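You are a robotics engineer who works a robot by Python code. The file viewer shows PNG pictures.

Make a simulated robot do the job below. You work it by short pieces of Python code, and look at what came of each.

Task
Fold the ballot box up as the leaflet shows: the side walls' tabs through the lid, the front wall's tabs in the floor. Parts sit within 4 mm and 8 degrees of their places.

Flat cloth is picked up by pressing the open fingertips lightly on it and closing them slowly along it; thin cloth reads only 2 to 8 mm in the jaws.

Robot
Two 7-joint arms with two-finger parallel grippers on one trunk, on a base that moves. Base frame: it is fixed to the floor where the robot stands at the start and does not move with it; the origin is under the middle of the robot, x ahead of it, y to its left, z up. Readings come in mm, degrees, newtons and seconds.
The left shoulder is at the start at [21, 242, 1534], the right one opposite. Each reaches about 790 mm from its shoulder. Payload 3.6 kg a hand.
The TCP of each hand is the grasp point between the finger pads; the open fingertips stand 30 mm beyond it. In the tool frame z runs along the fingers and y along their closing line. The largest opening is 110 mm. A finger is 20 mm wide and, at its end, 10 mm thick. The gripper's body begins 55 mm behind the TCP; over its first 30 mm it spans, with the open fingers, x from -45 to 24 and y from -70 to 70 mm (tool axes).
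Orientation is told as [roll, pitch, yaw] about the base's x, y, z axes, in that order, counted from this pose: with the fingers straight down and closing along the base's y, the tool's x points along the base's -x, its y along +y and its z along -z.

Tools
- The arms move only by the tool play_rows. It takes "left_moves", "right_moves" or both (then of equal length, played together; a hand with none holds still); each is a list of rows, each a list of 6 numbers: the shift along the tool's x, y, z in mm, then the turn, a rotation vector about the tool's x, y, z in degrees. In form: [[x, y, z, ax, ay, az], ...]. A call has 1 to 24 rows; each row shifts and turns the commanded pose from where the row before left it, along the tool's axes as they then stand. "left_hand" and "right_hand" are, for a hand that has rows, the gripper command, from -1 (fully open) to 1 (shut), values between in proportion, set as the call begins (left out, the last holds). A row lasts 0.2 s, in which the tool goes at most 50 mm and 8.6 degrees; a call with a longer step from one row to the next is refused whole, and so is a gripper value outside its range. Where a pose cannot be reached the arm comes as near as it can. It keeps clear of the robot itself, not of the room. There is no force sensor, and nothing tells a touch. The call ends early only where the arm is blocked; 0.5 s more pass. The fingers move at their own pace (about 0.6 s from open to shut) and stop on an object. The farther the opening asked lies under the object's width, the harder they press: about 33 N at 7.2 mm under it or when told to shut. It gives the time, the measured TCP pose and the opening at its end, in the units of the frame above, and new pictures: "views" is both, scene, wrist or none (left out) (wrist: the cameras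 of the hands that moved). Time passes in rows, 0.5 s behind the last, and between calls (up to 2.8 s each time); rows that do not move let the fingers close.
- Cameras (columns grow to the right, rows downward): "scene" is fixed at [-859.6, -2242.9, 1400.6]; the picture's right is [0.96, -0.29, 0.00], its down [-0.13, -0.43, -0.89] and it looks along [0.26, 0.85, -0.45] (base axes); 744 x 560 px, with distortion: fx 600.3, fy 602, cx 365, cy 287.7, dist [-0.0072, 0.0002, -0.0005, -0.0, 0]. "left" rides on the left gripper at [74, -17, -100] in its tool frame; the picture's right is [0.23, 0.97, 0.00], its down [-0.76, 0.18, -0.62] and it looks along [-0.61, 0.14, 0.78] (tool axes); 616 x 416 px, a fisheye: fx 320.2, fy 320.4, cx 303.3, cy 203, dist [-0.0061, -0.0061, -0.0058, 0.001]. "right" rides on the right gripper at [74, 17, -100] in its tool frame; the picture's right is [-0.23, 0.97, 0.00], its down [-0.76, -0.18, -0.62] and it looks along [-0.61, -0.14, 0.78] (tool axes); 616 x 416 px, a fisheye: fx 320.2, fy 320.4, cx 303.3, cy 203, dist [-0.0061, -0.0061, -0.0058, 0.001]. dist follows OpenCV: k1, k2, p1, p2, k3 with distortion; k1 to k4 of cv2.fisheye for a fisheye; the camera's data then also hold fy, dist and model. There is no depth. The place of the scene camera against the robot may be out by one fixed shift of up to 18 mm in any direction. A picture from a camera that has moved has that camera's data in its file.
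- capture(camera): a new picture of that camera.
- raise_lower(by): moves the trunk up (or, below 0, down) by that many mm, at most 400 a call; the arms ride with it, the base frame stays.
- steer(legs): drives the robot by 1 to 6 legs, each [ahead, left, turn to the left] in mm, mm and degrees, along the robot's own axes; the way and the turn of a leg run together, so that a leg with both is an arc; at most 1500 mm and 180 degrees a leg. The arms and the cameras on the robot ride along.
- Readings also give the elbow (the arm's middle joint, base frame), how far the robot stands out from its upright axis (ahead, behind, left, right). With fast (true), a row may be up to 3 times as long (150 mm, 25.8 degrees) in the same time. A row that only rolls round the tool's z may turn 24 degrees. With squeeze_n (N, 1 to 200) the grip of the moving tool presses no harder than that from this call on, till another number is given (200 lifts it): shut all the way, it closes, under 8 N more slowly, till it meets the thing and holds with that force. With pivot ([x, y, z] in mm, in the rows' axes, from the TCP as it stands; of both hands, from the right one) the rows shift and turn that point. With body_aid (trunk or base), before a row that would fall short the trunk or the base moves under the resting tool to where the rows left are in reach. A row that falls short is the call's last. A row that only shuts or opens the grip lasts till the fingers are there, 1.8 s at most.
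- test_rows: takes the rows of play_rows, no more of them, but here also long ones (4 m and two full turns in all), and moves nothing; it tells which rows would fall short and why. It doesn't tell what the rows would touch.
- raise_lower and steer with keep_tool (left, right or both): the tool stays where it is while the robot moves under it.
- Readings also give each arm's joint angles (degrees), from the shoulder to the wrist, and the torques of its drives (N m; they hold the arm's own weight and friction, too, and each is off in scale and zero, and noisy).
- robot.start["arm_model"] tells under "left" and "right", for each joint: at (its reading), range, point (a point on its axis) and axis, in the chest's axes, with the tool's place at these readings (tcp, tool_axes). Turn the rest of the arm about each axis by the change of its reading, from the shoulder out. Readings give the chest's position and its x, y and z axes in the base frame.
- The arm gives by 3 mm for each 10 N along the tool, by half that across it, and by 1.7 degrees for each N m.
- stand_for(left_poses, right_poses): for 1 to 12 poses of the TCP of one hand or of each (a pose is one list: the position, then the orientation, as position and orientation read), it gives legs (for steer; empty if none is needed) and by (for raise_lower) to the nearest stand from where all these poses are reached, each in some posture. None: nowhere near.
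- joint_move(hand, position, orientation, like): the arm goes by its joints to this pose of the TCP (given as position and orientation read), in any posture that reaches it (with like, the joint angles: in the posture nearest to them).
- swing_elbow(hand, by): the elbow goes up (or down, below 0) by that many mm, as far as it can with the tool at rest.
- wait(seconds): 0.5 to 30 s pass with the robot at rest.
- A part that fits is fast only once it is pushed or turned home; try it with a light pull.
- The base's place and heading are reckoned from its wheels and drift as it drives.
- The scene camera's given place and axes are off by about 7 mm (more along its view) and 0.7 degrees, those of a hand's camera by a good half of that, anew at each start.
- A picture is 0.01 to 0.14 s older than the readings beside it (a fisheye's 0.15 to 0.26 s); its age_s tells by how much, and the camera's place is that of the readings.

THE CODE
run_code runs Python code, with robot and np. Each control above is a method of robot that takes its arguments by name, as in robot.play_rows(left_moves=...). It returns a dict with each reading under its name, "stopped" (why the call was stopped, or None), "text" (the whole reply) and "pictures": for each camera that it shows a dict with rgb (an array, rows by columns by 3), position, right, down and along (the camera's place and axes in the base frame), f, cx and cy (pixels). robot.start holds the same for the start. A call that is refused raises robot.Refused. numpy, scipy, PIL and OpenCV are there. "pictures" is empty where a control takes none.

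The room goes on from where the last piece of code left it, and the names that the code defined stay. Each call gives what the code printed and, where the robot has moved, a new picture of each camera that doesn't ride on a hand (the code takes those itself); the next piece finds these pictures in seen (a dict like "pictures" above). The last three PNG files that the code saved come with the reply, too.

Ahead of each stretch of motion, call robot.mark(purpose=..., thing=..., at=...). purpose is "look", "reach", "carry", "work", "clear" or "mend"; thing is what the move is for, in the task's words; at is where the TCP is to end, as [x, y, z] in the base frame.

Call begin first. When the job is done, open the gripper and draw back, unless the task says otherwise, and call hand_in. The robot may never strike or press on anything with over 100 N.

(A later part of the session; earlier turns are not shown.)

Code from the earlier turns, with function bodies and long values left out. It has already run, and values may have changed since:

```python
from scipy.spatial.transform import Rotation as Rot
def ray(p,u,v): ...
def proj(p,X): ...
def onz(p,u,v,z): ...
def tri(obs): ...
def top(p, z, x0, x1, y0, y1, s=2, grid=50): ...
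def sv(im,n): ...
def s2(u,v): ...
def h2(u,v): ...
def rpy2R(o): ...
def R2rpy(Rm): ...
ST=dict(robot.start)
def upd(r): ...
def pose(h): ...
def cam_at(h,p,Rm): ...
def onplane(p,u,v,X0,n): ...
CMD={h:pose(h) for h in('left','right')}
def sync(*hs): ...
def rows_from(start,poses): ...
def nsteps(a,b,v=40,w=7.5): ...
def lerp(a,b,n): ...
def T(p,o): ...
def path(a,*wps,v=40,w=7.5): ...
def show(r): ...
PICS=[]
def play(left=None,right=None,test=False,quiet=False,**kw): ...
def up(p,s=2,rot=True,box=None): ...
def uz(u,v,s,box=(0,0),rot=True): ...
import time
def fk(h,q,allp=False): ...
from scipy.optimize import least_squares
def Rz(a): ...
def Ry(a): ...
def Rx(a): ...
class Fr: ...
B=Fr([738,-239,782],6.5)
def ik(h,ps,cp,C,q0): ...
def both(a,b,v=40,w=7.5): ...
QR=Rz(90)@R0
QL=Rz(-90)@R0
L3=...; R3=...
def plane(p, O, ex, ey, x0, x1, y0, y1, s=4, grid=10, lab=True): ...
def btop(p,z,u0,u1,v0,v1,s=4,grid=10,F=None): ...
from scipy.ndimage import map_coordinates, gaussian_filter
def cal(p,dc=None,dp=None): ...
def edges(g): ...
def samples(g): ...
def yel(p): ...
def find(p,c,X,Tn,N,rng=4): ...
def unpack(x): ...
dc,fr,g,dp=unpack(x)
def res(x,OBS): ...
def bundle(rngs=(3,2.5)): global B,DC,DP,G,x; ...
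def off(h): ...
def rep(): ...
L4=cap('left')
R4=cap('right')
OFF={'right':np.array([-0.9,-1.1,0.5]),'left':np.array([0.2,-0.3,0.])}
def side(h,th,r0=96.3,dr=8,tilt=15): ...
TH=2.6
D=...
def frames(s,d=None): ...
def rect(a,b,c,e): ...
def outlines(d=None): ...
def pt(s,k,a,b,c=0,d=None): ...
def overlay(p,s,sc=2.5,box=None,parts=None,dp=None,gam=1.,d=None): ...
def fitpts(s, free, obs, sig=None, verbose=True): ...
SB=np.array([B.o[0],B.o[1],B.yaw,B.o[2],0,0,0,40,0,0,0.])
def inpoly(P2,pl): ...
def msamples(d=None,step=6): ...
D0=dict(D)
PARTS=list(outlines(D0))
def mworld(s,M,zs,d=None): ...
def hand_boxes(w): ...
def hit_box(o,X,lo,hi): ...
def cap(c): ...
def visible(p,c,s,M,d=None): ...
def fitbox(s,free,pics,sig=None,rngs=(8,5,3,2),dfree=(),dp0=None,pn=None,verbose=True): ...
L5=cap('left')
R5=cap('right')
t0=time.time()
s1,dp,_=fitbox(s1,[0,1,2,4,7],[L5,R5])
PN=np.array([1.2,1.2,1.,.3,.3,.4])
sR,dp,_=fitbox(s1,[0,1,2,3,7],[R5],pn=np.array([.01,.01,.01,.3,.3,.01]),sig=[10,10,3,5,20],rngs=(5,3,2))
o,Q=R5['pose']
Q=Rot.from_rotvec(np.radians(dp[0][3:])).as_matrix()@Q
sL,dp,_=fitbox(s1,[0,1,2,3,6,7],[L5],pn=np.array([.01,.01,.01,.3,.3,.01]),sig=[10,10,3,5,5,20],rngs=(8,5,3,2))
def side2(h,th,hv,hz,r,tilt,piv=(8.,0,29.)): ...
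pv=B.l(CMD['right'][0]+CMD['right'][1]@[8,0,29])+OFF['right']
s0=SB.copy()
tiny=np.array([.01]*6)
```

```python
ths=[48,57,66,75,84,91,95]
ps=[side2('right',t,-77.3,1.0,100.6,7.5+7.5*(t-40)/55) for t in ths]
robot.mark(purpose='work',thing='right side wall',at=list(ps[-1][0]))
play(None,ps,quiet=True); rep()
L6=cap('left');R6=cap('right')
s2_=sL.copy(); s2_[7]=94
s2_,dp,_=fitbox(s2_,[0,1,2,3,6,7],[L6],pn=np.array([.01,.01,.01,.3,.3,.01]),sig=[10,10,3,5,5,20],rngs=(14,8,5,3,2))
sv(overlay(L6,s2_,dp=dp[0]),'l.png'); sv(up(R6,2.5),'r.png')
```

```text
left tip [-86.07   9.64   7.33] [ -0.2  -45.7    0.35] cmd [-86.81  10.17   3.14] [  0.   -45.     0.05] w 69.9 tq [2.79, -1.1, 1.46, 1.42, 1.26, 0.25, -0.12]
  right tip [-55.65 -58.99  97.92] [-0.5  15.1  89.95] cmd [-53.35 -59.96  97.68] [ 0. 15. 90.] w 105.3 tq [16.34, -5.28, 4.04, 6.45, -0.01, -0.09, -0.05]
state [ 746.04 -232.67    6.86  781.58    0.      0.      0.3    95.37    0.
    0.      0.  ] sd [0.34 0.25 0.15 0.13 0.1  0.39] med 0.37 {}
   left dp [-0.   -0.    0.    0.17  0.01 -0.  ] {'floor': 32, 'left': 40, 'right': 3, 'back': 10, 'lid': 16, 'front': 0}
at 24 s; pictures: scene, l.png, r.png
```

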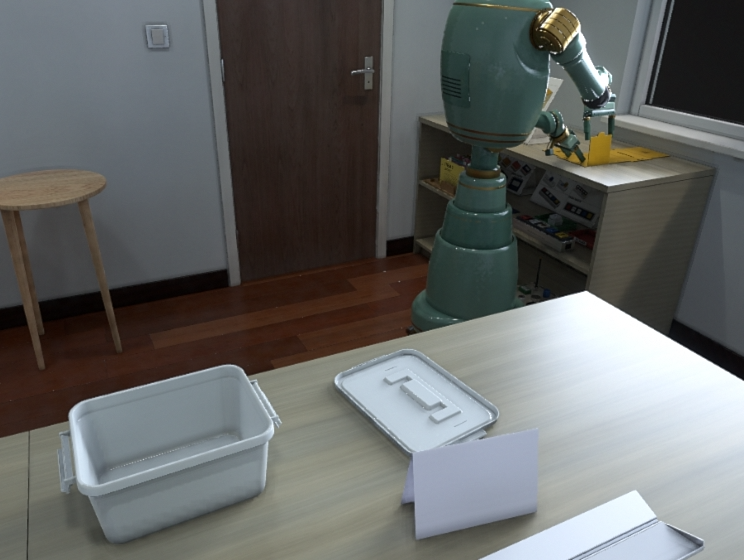

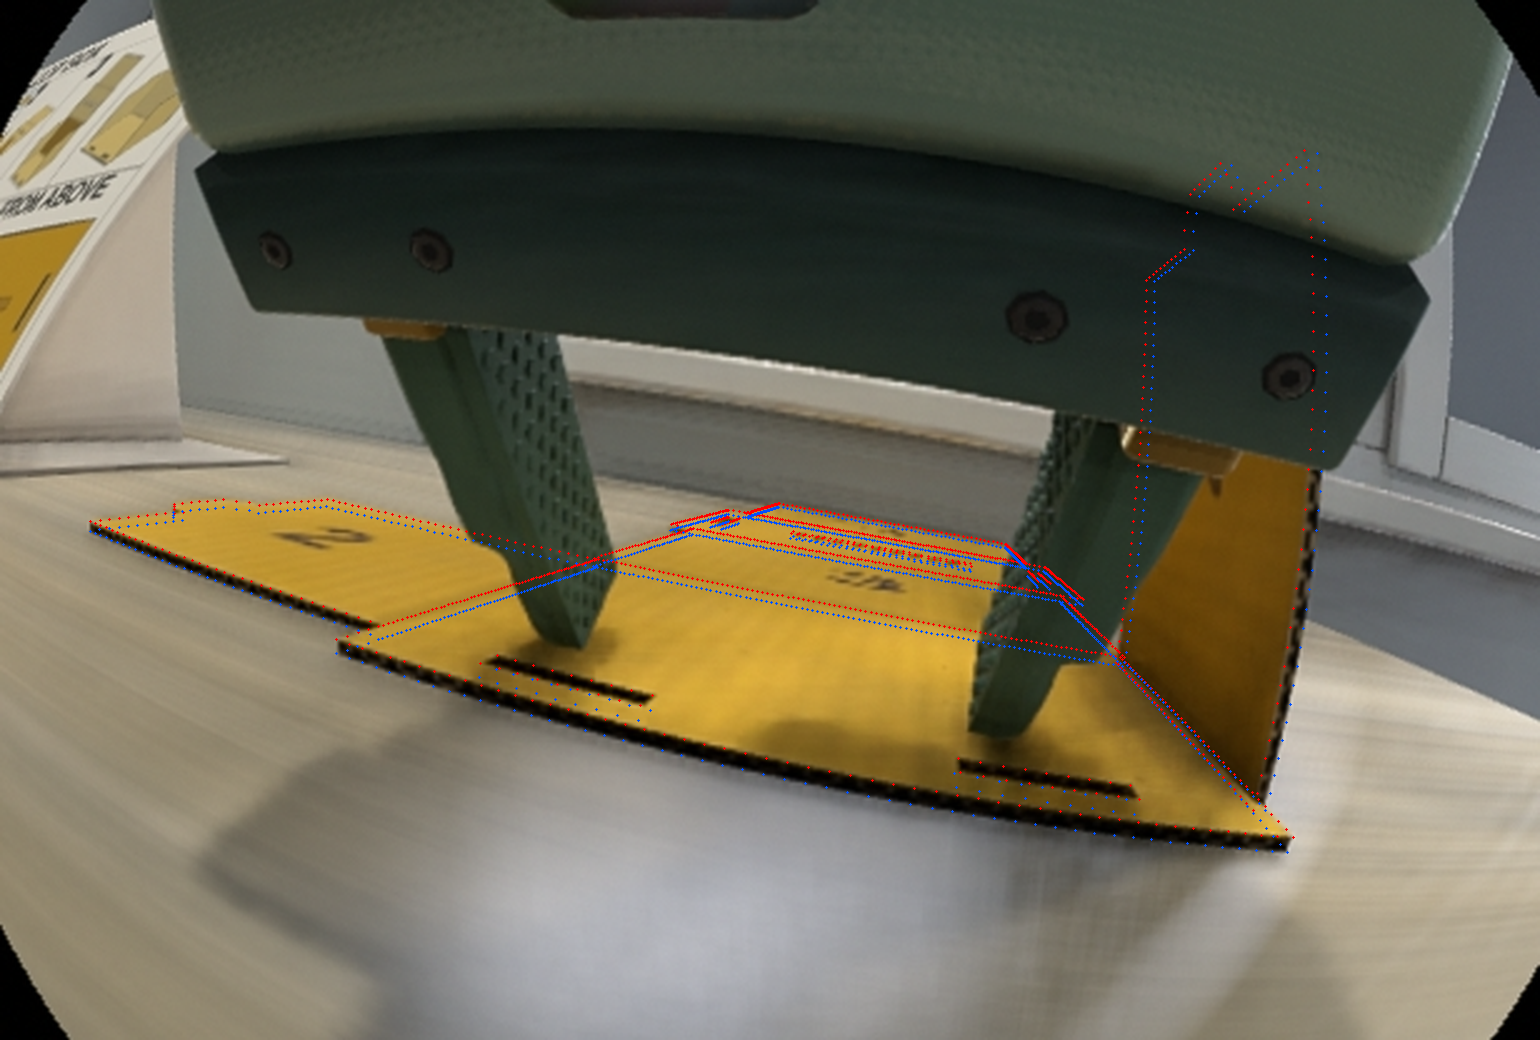

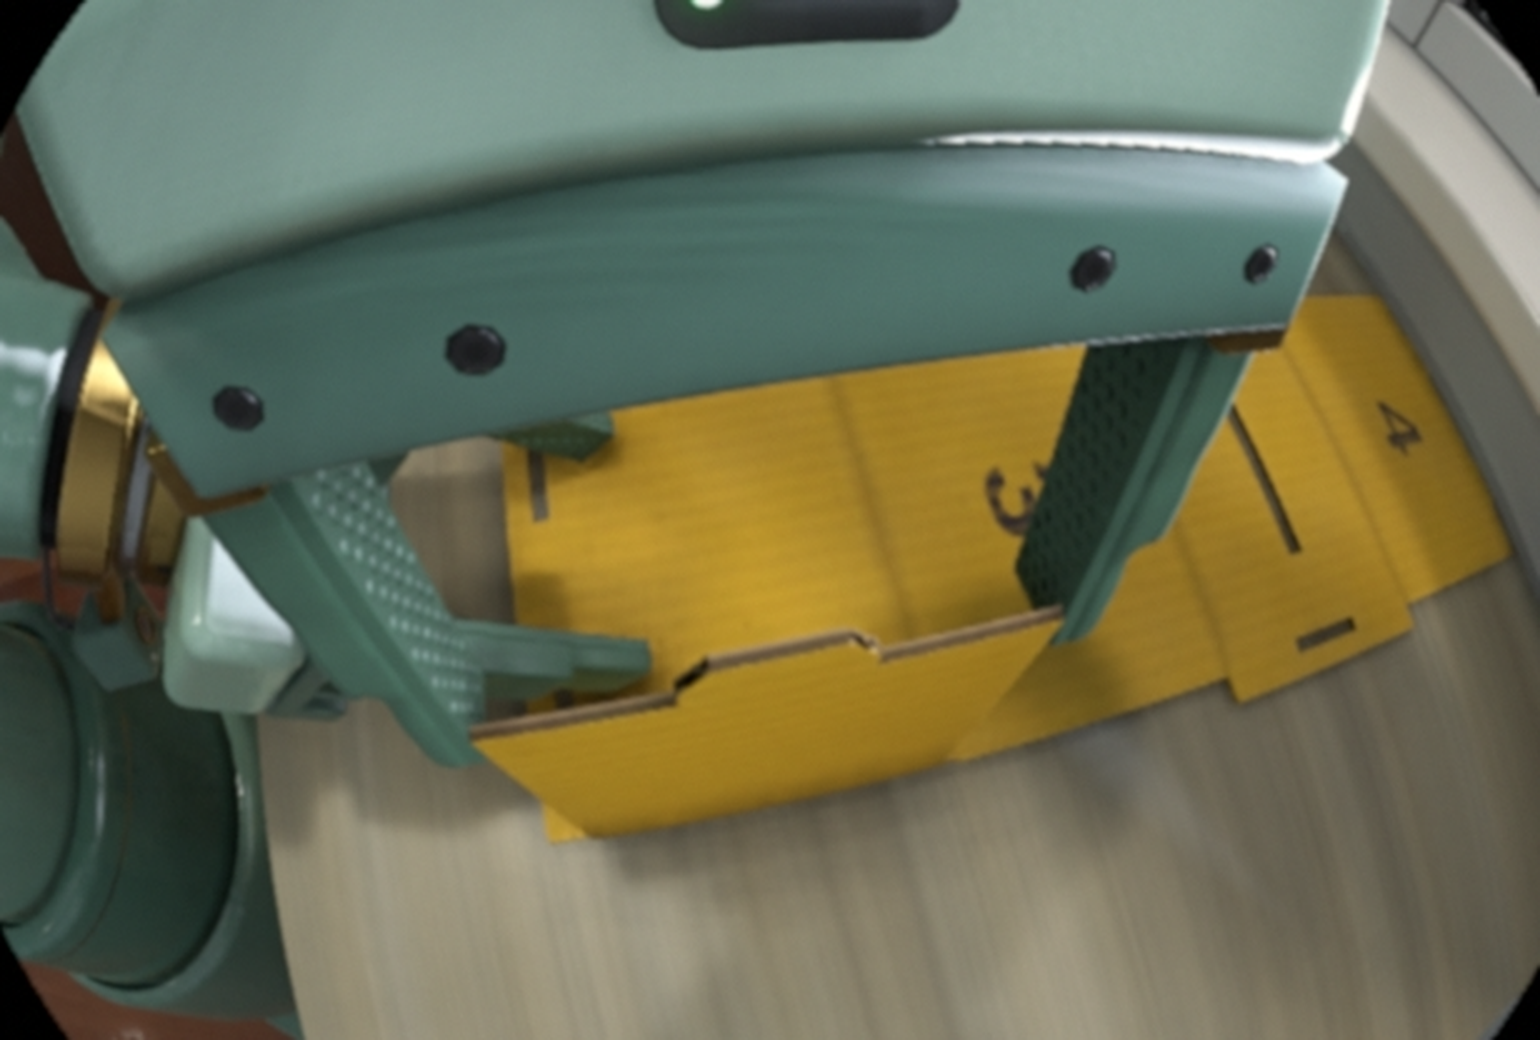

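```python
def find(p,c,X,Tn,N,rng=4):
    uv=proj(c,X); t=proj(c,X+Tn*.5)-uv; t/=np.linalg.norm(t,axis=1)[:,None]+1e-9; n=np.stack([-t[:,1],t[:,0]],1)
    n*=np.sign(((proj(c,X+N*.5)-uv)*n).sum(1))[:,None]
    ss=np.arange(-rng-2,rng+2.01,.25); out=[]
    for i in range(len(X)):
        if not(8<uv[i,0]<607 and 6<uv[i,1]<409): continue
        pr=np.mean([map_coordinates(yel(p),(uv[i]+t[i]*d+ss[:,None]*n[i]).T[::-1],order=1) for d in(-1,0,1)],0)
        gr=-np.gradient(gaussian_filter(pr,2)); j=8+np.argmax(gr[8:-8])
        hi=pr[j-8];lo=pr[j+8]
        if hi<42 or hi-lo<max(24,.35*hi) or j in(8,len(gr)-9): continue
        seg=pr[j-8:j+9]; m=(hi+lo)/2; k=np.where((seg[:-1]>=m)&(seg[1:]<m))[0]
        if len(k)==0: continue
        k=k[0]; s=ss[j-8+k]+.25*(seg[k]-m)/(seg[k]-seg[k+1]); out.append((i,*(uv[i]+s*n[i]),*n[i]))
    return np.array(out)
LP=np.array([.01,.01,.01,.4,.4,.01])
s2_,dp,_=fitbox(s2_,[0,1,2,3,6,7],[L6],pn=LP,sig=[10,10,3,5,5,20],rngs=(5,3,2))
robot.mark(purpose='work',thing='right side wall',at=list(CMD['right'][0]))
play(None,[CMD['right']],right_hand=-1,quiet=True); rep()
L7=cap('left');R7=cap('right')
sv(up(L7,2.5),'l.png'); sv(up(R7,2.5),'r.png')
```

```text
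state [ 745.89 -232.74    6.82  781.64    0.      0.      0.34   95.54    0.
    0.      0.  ] sd [0.26 0.18 0.13 0.1  0.09 0.32] med 0.37 {}
   left dp [ 0.    0.   -0.    0.21  0.02  0.  ] {'floor': 47, 'left': 40, 'right': 8, 'back': 10, 'lid': 16, 'front': 0}
  left tip [-86.44   9.87   6.93] [ -0.1  -45.7    0.15] cmd [-86.81  10.17   3.14] [  0.   -45.     0.05] w 69.9 tq [3.24, -1.35, 1.53, 1.78, 1.21, 0.19, -0.07]
  right tip [-54.19 -58.35  98.95] [ 0.1  14.6  90.05] cmd [-53.35 -59.96  97.68] [ 0. 15. 90.] w 110.0 tq [13.85, -3.57, 3.25, 4.18, -0.07, -0.28, 0.03]
at 25 s; pictures: scene, l.png, r.png
```

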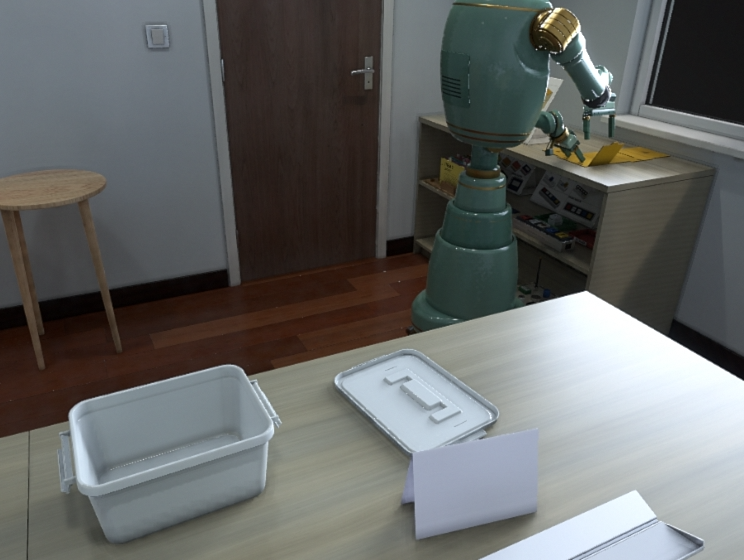

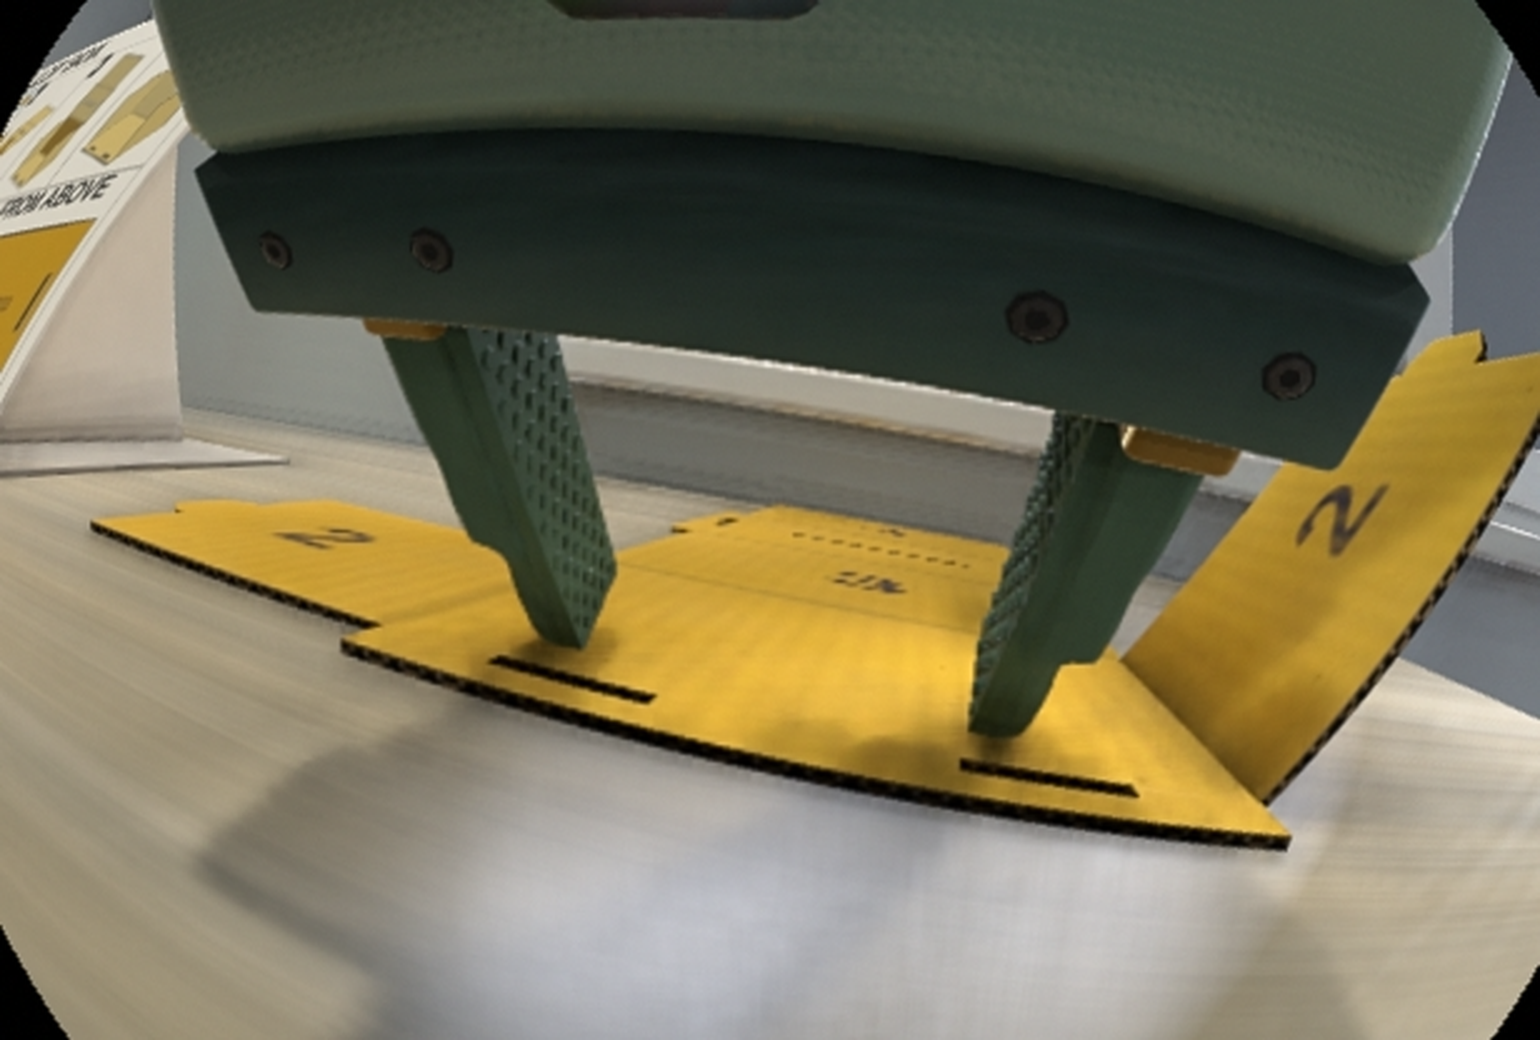

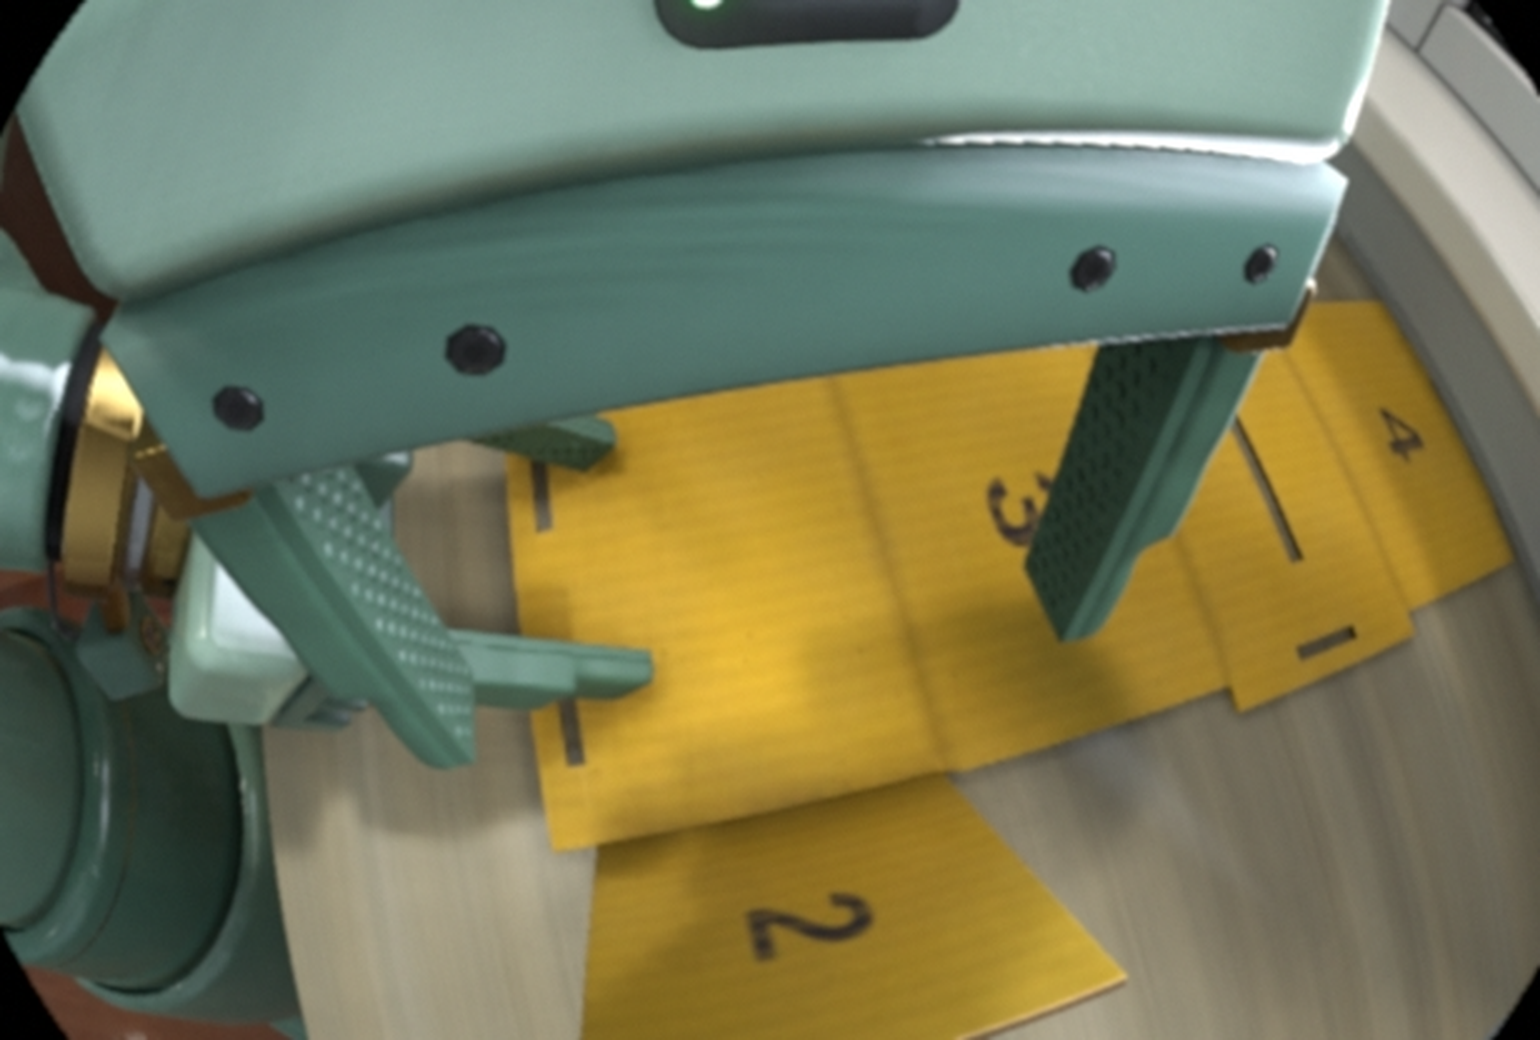

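```python
s3=s2_.copy(); s3[7]=60; s3[6]=0
s3,dp,_=fitbox(s3,[0,1,2,3,7],[L7],pn=LP,sig=[10,10,3,5,20],rngs=(16,8,5,3,2))
t,dp,dd=fitbox(s3,[0,1,2,7],[L7,R7],rngs=(8,5,3,2),dfree=['hb','ll','hf','al','ab','sl','sw'])
sv(overlay(L7,t,dp=dp[0],d=dd),'l.png'); sv(overlay(R7,t,dp=dp[1],d=dd),'r.png')
c=cal(R7,dp=dp[1]); Bt=Fr([t[0],t[1],t[3]],t[2])
sv(btop(c,0,90,350,-110,30,4.5,10,Bt),'a.png')
```

```text
state [ 746.16 -232.77    7.03  781.36    0.      0.      0.     58.33    0.
    0.      0.  ] sd [0.25 0.18 0.14 0.1  0.18] med 0.33 {}
   left dp [-0.    0.    0.   -0.17 -0.29 -0.  ] {'floor': 47, 'left': 40, 'right': 23, 'back': 11, 'lid': 15, 'front': 0}
state [ 745.54 -232.82    7.08  781.36    0.      0.      0.     58.25    0.
    0.      0.  ] sd [1.04 0.96 0.3  0.13 0.53 0.93 1.06 0.18 0.15 3.   0.34] med 0.17 {'hb': 113.6, 'll': 109.7, 'hf': 110.4, 'al': 91.4, 'ab': 80.9, 'sl': 36.0, 'sw': 5.6}
   left dp [-0.63 -0.19  0.   -0.16 -0.28  0.05] {'floor': 47, 'left': 40, 'right': 24, 'back': 11, 'lid': 15, 'front': 0}
   right dp [ 0.65  0.19 -0.7  -0.04 -0.15 -0.14] {'floor': 30, 'left': 0, 'right': 33, 'back': 18, 'lid': 43, 'front': 44}
at 25 s; pictures: l.png, r.png, a.png
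```

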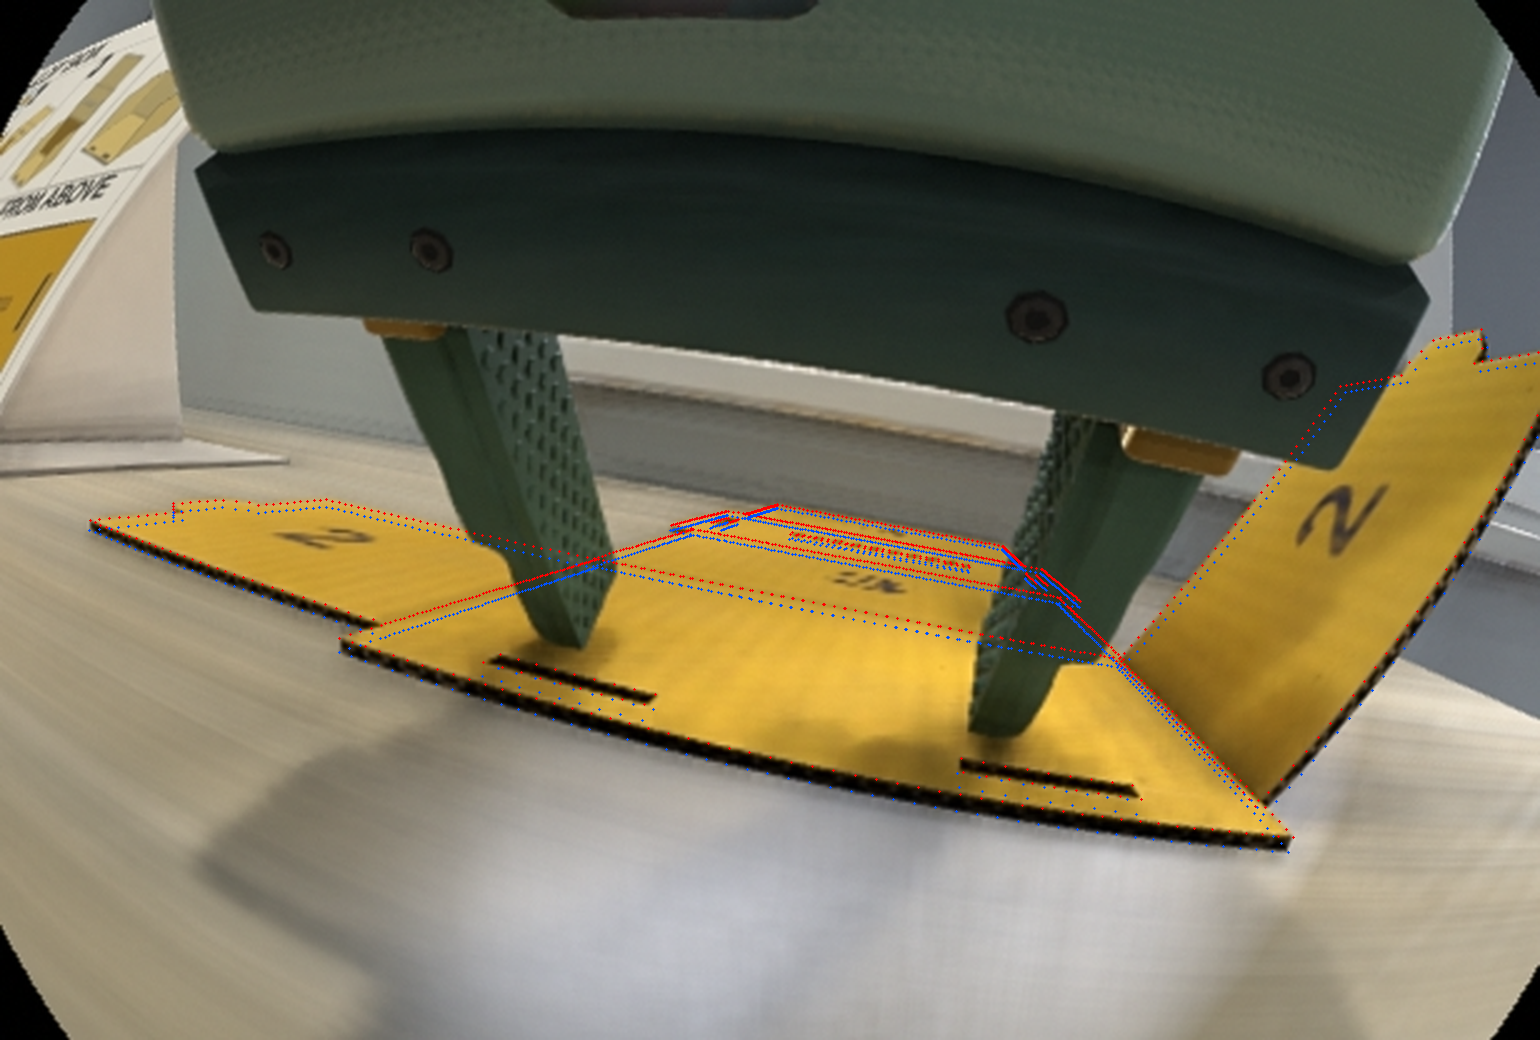

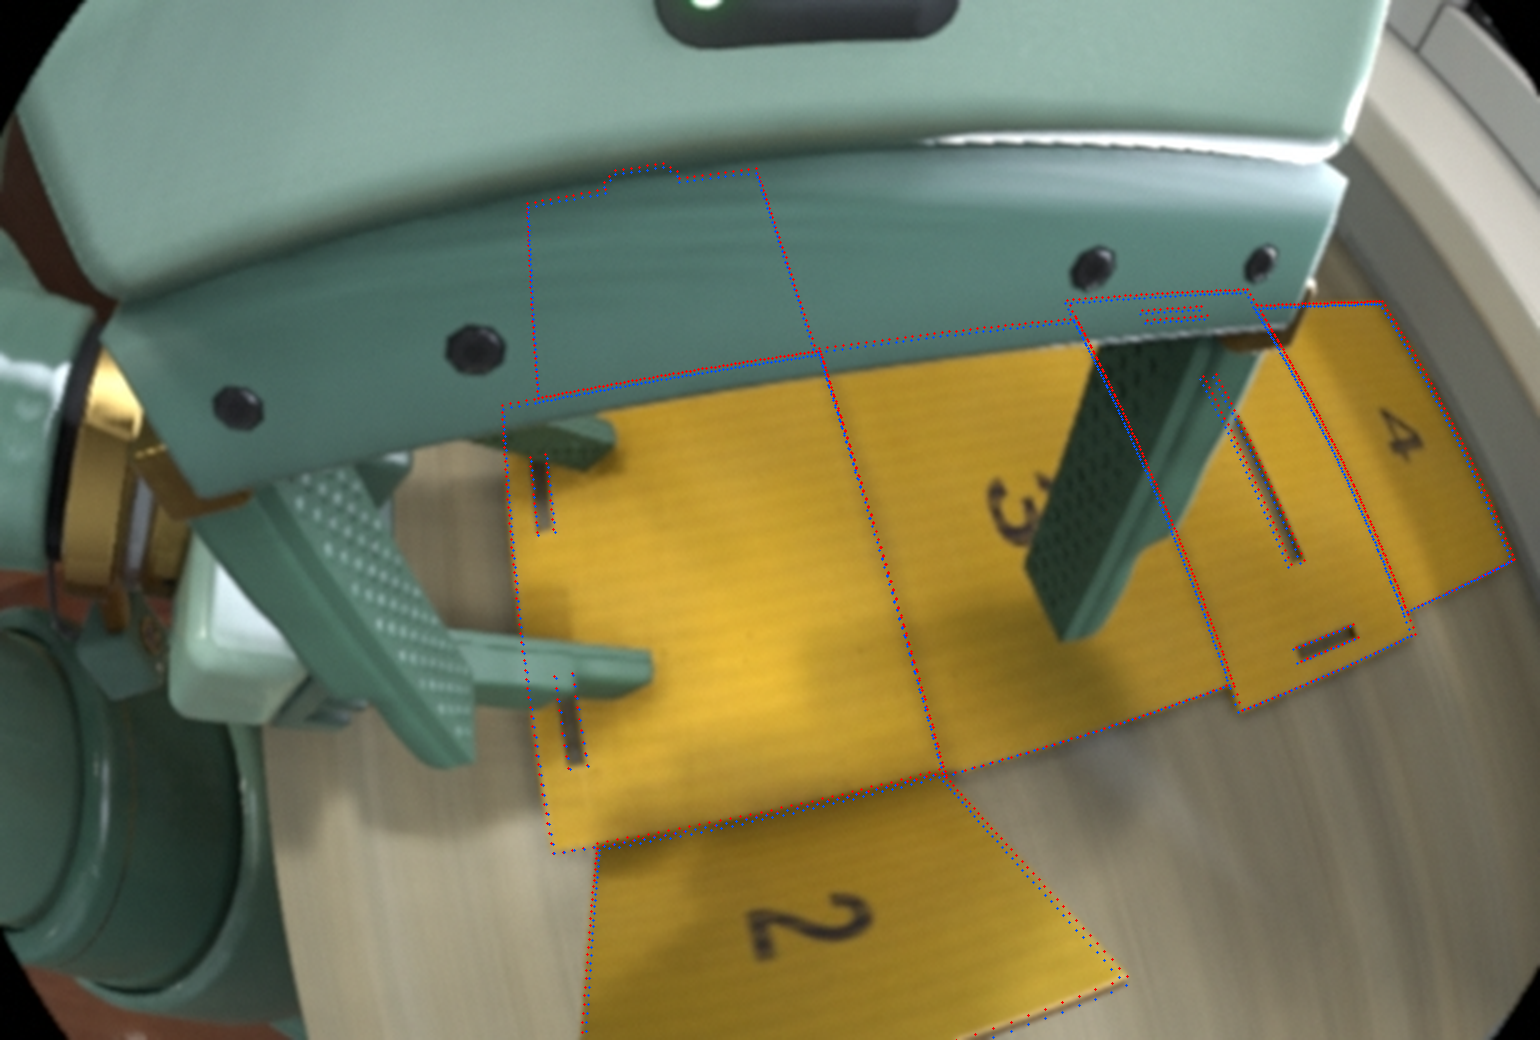

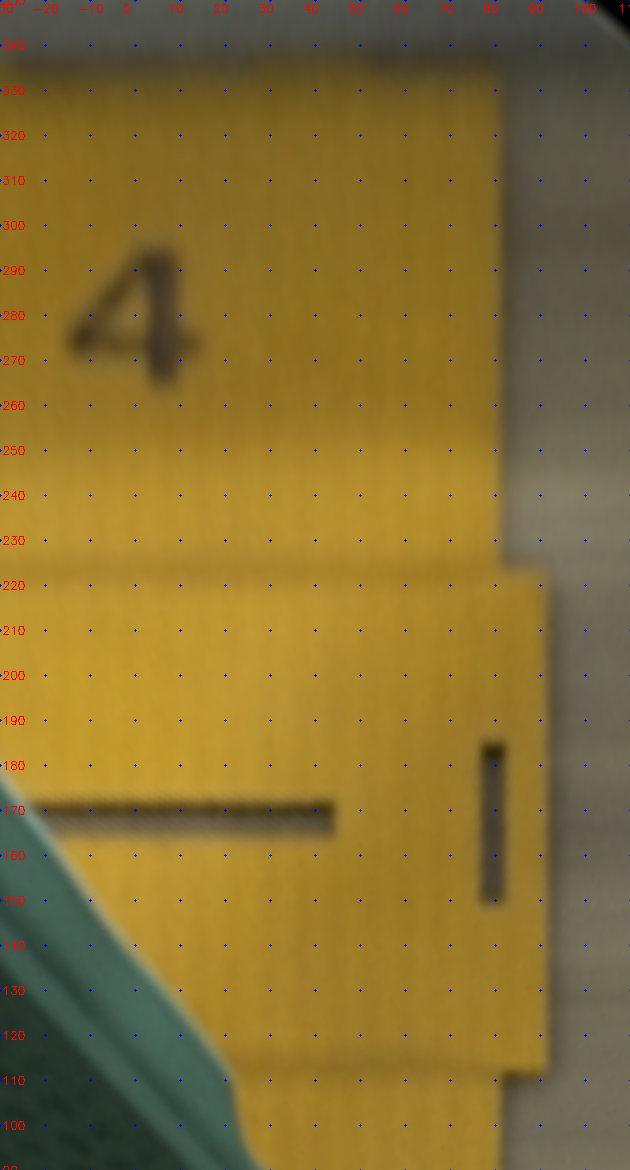

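```python
D.update(hb=113.0,ll=109.8,hf=110.4,al=91.5,ab=80.9)
SB=t.copy(); SB[3]=782.2; B=Fr([SB[0],SB[1],782.4],SB[2])
def push(h,th,rc=96.6,gap=0):
    s=-1 if h=='right' else 1; t=np.radians(th); r=D['hw'] if th<=90 else rc
    v=D['a']+r*np.cos(t)+1.3*np.sin(t)+10+gap; z=-1.3+r*np.sin(t)-1.3*np.cos(t)-(D['hw']-rc if th<=90 else 0)
    return B.tip(np.array([D['uc'],s*v,z])-OFF[h],QR if h=='right' else QL)
OFF['right']=np.array([-0.7,-0.7,0.5])
print([B.inv(push('right',a))[0] for a in(58,90,91,123)])
w=[B.tip([-53.5,-85,108],Rx(-10)@QR),B.tip([-53.5,-120,110],Rx(-5)@QR),B.tip([-53.5,-150,106],QR),B.tip([-53.5,-160,94],QR),push('right',58,gap=8)]
ps=w+[push('right',a) for a in(60,70,80,90,100,109,116,121,123)]
play(None,ps,test=True)
robot.mark(purpose='work',thing='right side wall',at=list(ps[-1][0]))
play(None,ps,right_hand=g(62) if callable(g) else 1-62/55.,quiet=True); rep()
L8=cap('left');R8=cap('right')
s4=SB.copy(); s4[7]=123
s4,dp,_=fitbox(s4,[0,1,2,7],[L8,R8],rngs=(12,8,5,3,2))
sv(overlay(L8,s4,dp=dp[0]),'l.png'); sv(overlay(R8,s4,dp=dp[1]),'r.png')
```

```text
[array([ -53.55, -148.61,   77.31]), array([-53.55, -90.2 ,  94.8 ]), array([-53.55, -88.51,  94.81]), array([-53.55, -37.38,  79.92])]
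every row is in reach
  left tip [-85.62   9.39   7.05] [ -0.1  -45.7    0.12] cmd [-85.96   9.89   3.26] [ -0.   -45.     0.02] w 69.9 tq [3.15, -1.42, 1.57, 1.62, 1.1, 0.23, -0.06]
  right tip [-53.38 -37.7   80.  ] [ 0.2   0.2  90.12] cmd [-53.55 -37.38  79.92] [ 0.  0. 90.] w 62.1 tq [13.19, -3.31, 2.89, 5.06, 0.26, 0.0, 0.08]
state [ 745.61 -231.93    7.12  782.2     0.      0.      0.    123.27    0.
    0.      0.  ] sd [1.03 1.06 0.29 0.25] med 0.36 {}
   left dp [-0.62  0.57  0.87 -0.13 -0.26  0.06] {'floor': 44, 'left': 40, 'right': 7, 'back': 10, 'lid': 16, 'front': 0}
   right dp [ 0.62 -0.59  0.13  0.14  0.05 -0.04] {'floor': 8, 'left': 5, 'right': 12, 'back': 23, 'lid': 79, 'front': 37}
at 28 s; pictures: scene, l.png, r.png
```

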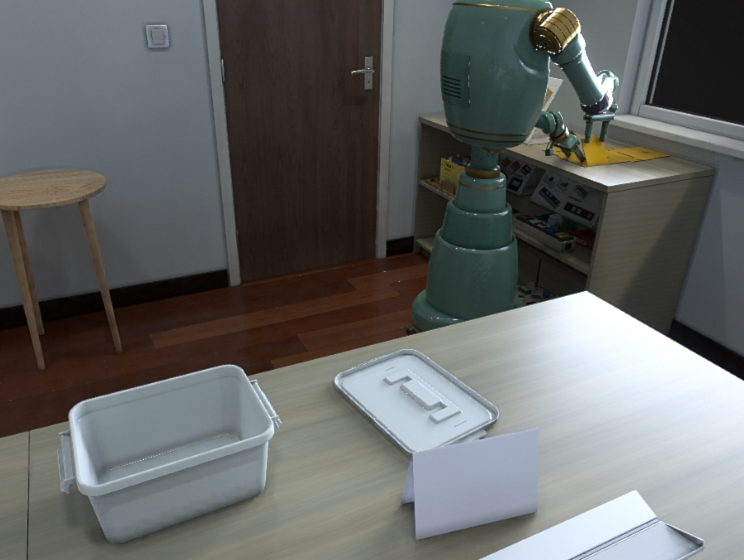

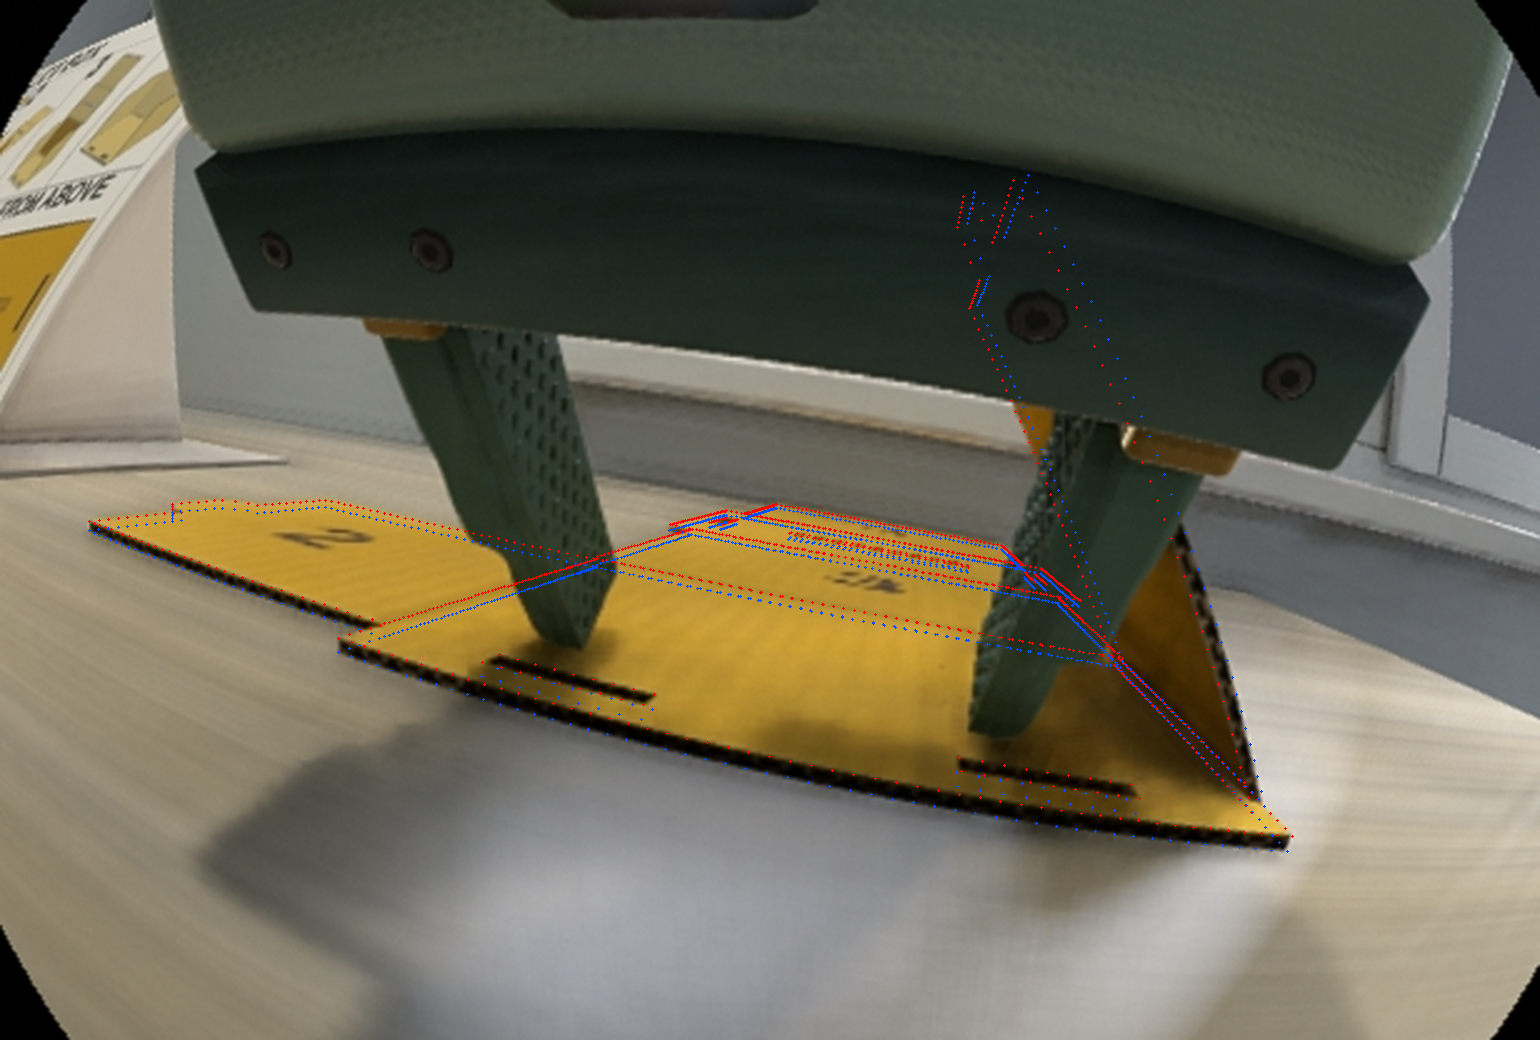

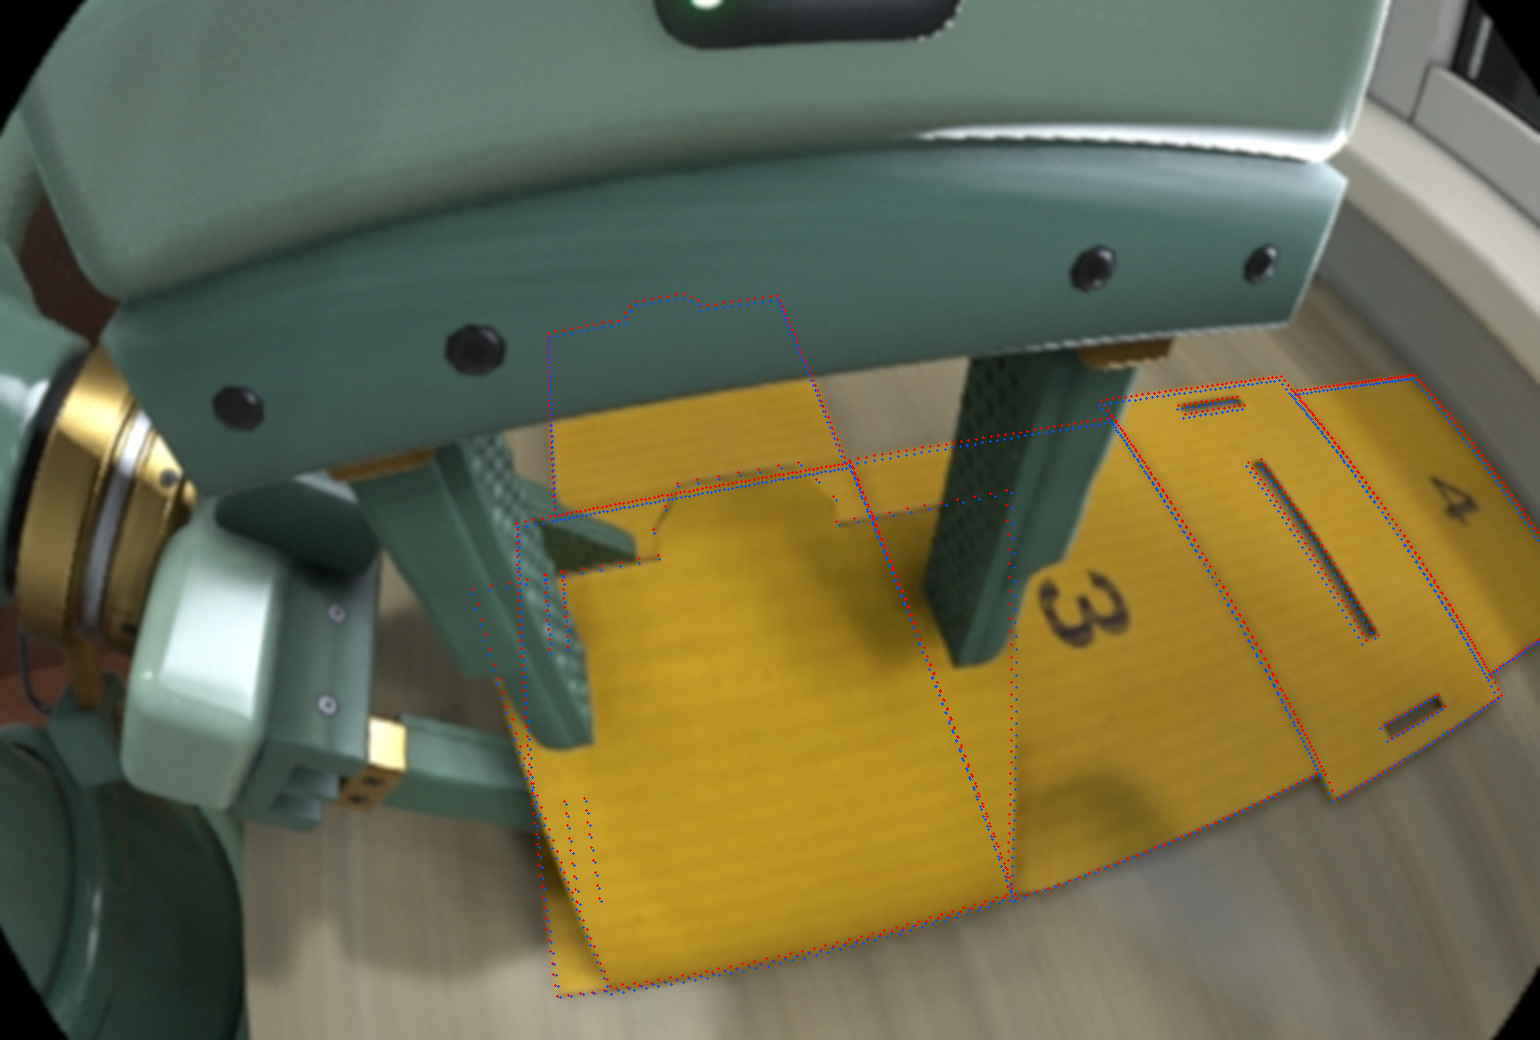

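```python
ps=[push('right',a) for a in(116,106,96,88,81)]
robot.mark(purpose='work',thing='right side wall',at=list(ps[-1][0]))
play(None,ps,quiet=True); rep()
L9=cap('left');R9=cap('right')
s5=s4.copy(); s5[7]=85
s5,dp,_=fitbox(s5,[0,1,2,7],[L9,R9],rngs=(14,8,5,3,2))
fitbox(s5,[0,1,2,7],[L9],rngs=(3,2));fitbox(s5,[0,1,2,7],[R9],rngs=(3,2))
sv(overlay(L9,s5,dp=dp[0]),'l.png'); sv(overlay(R9,s5,dp=dp[1]),'r.png')
```

```text
left tip [-85.61   9.49   7.05] [ -0.1  -45.7    0.12] cmd [-85.96   9.89   3.26] [ -0.   -45.     0.02] w 69.9 tq [3.26, -1.97, 1.6, 1.21, 1.1, 0.16, -0.07]
  right tip [ -54.6  -107.11   93.  ] [-0.1   0.1  90.22] cmd [ -53.55 -107.49   93.23] [ 0.  0. 90.] w 62.1 tq [13.43, -1.79, 3.29, 4.53, 0.01, -0.09, 0.09]
state [ 746.04 -232.99    7.09  782.2     0.      0.      0.     82.13    0.
    0.      0.  ] sd [0.9  1.06 0.28 0.19] med 0.35 {}
   left dp [-0.01 -0.58  0.84 -0.11 -0.29 -0.01] {'floor': 47, 'left': 39, 'right': 8, 'back': 11, 'lid': 16, 'front': 0}
   right dp [ 0.    0.6   0.07 -0.17 -0.04 -0.06] {'floor': 6, 'left': 0, 'right': 8, 'back': 18, 'lid': 56, 'front': 40}
state [ 746.   -232.48    7.06  782.2     0.      0.      0.     82.31    0.
    0.      0.  ] sd [1.22 1.41 0.42 0.33] med 0.34 {}
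   left dp [ 0.   -0.01  0.81 -0.1  -0.27 -0.  ] {'floor': 46, 'left': 40, 'right': 8, 'back': 11, 'lid': 15, 'front': 0}
state [ 745.93 -233.47    7.15  782.2     0.      0.      0.     82.05    0.
    0.      0.  ] sd [1.43 1.27 0.4  0.23] med 0.22 {}
   right dp [ 0.    0.01 -0.09 -0.11 -0.05 -0.  ] {'floor': 6, 'left': 0, 'right': 8, 'back': 18, 'lid': 57, 'front': 40}
at 29 s; pictures: scene, l.png, r.png
```

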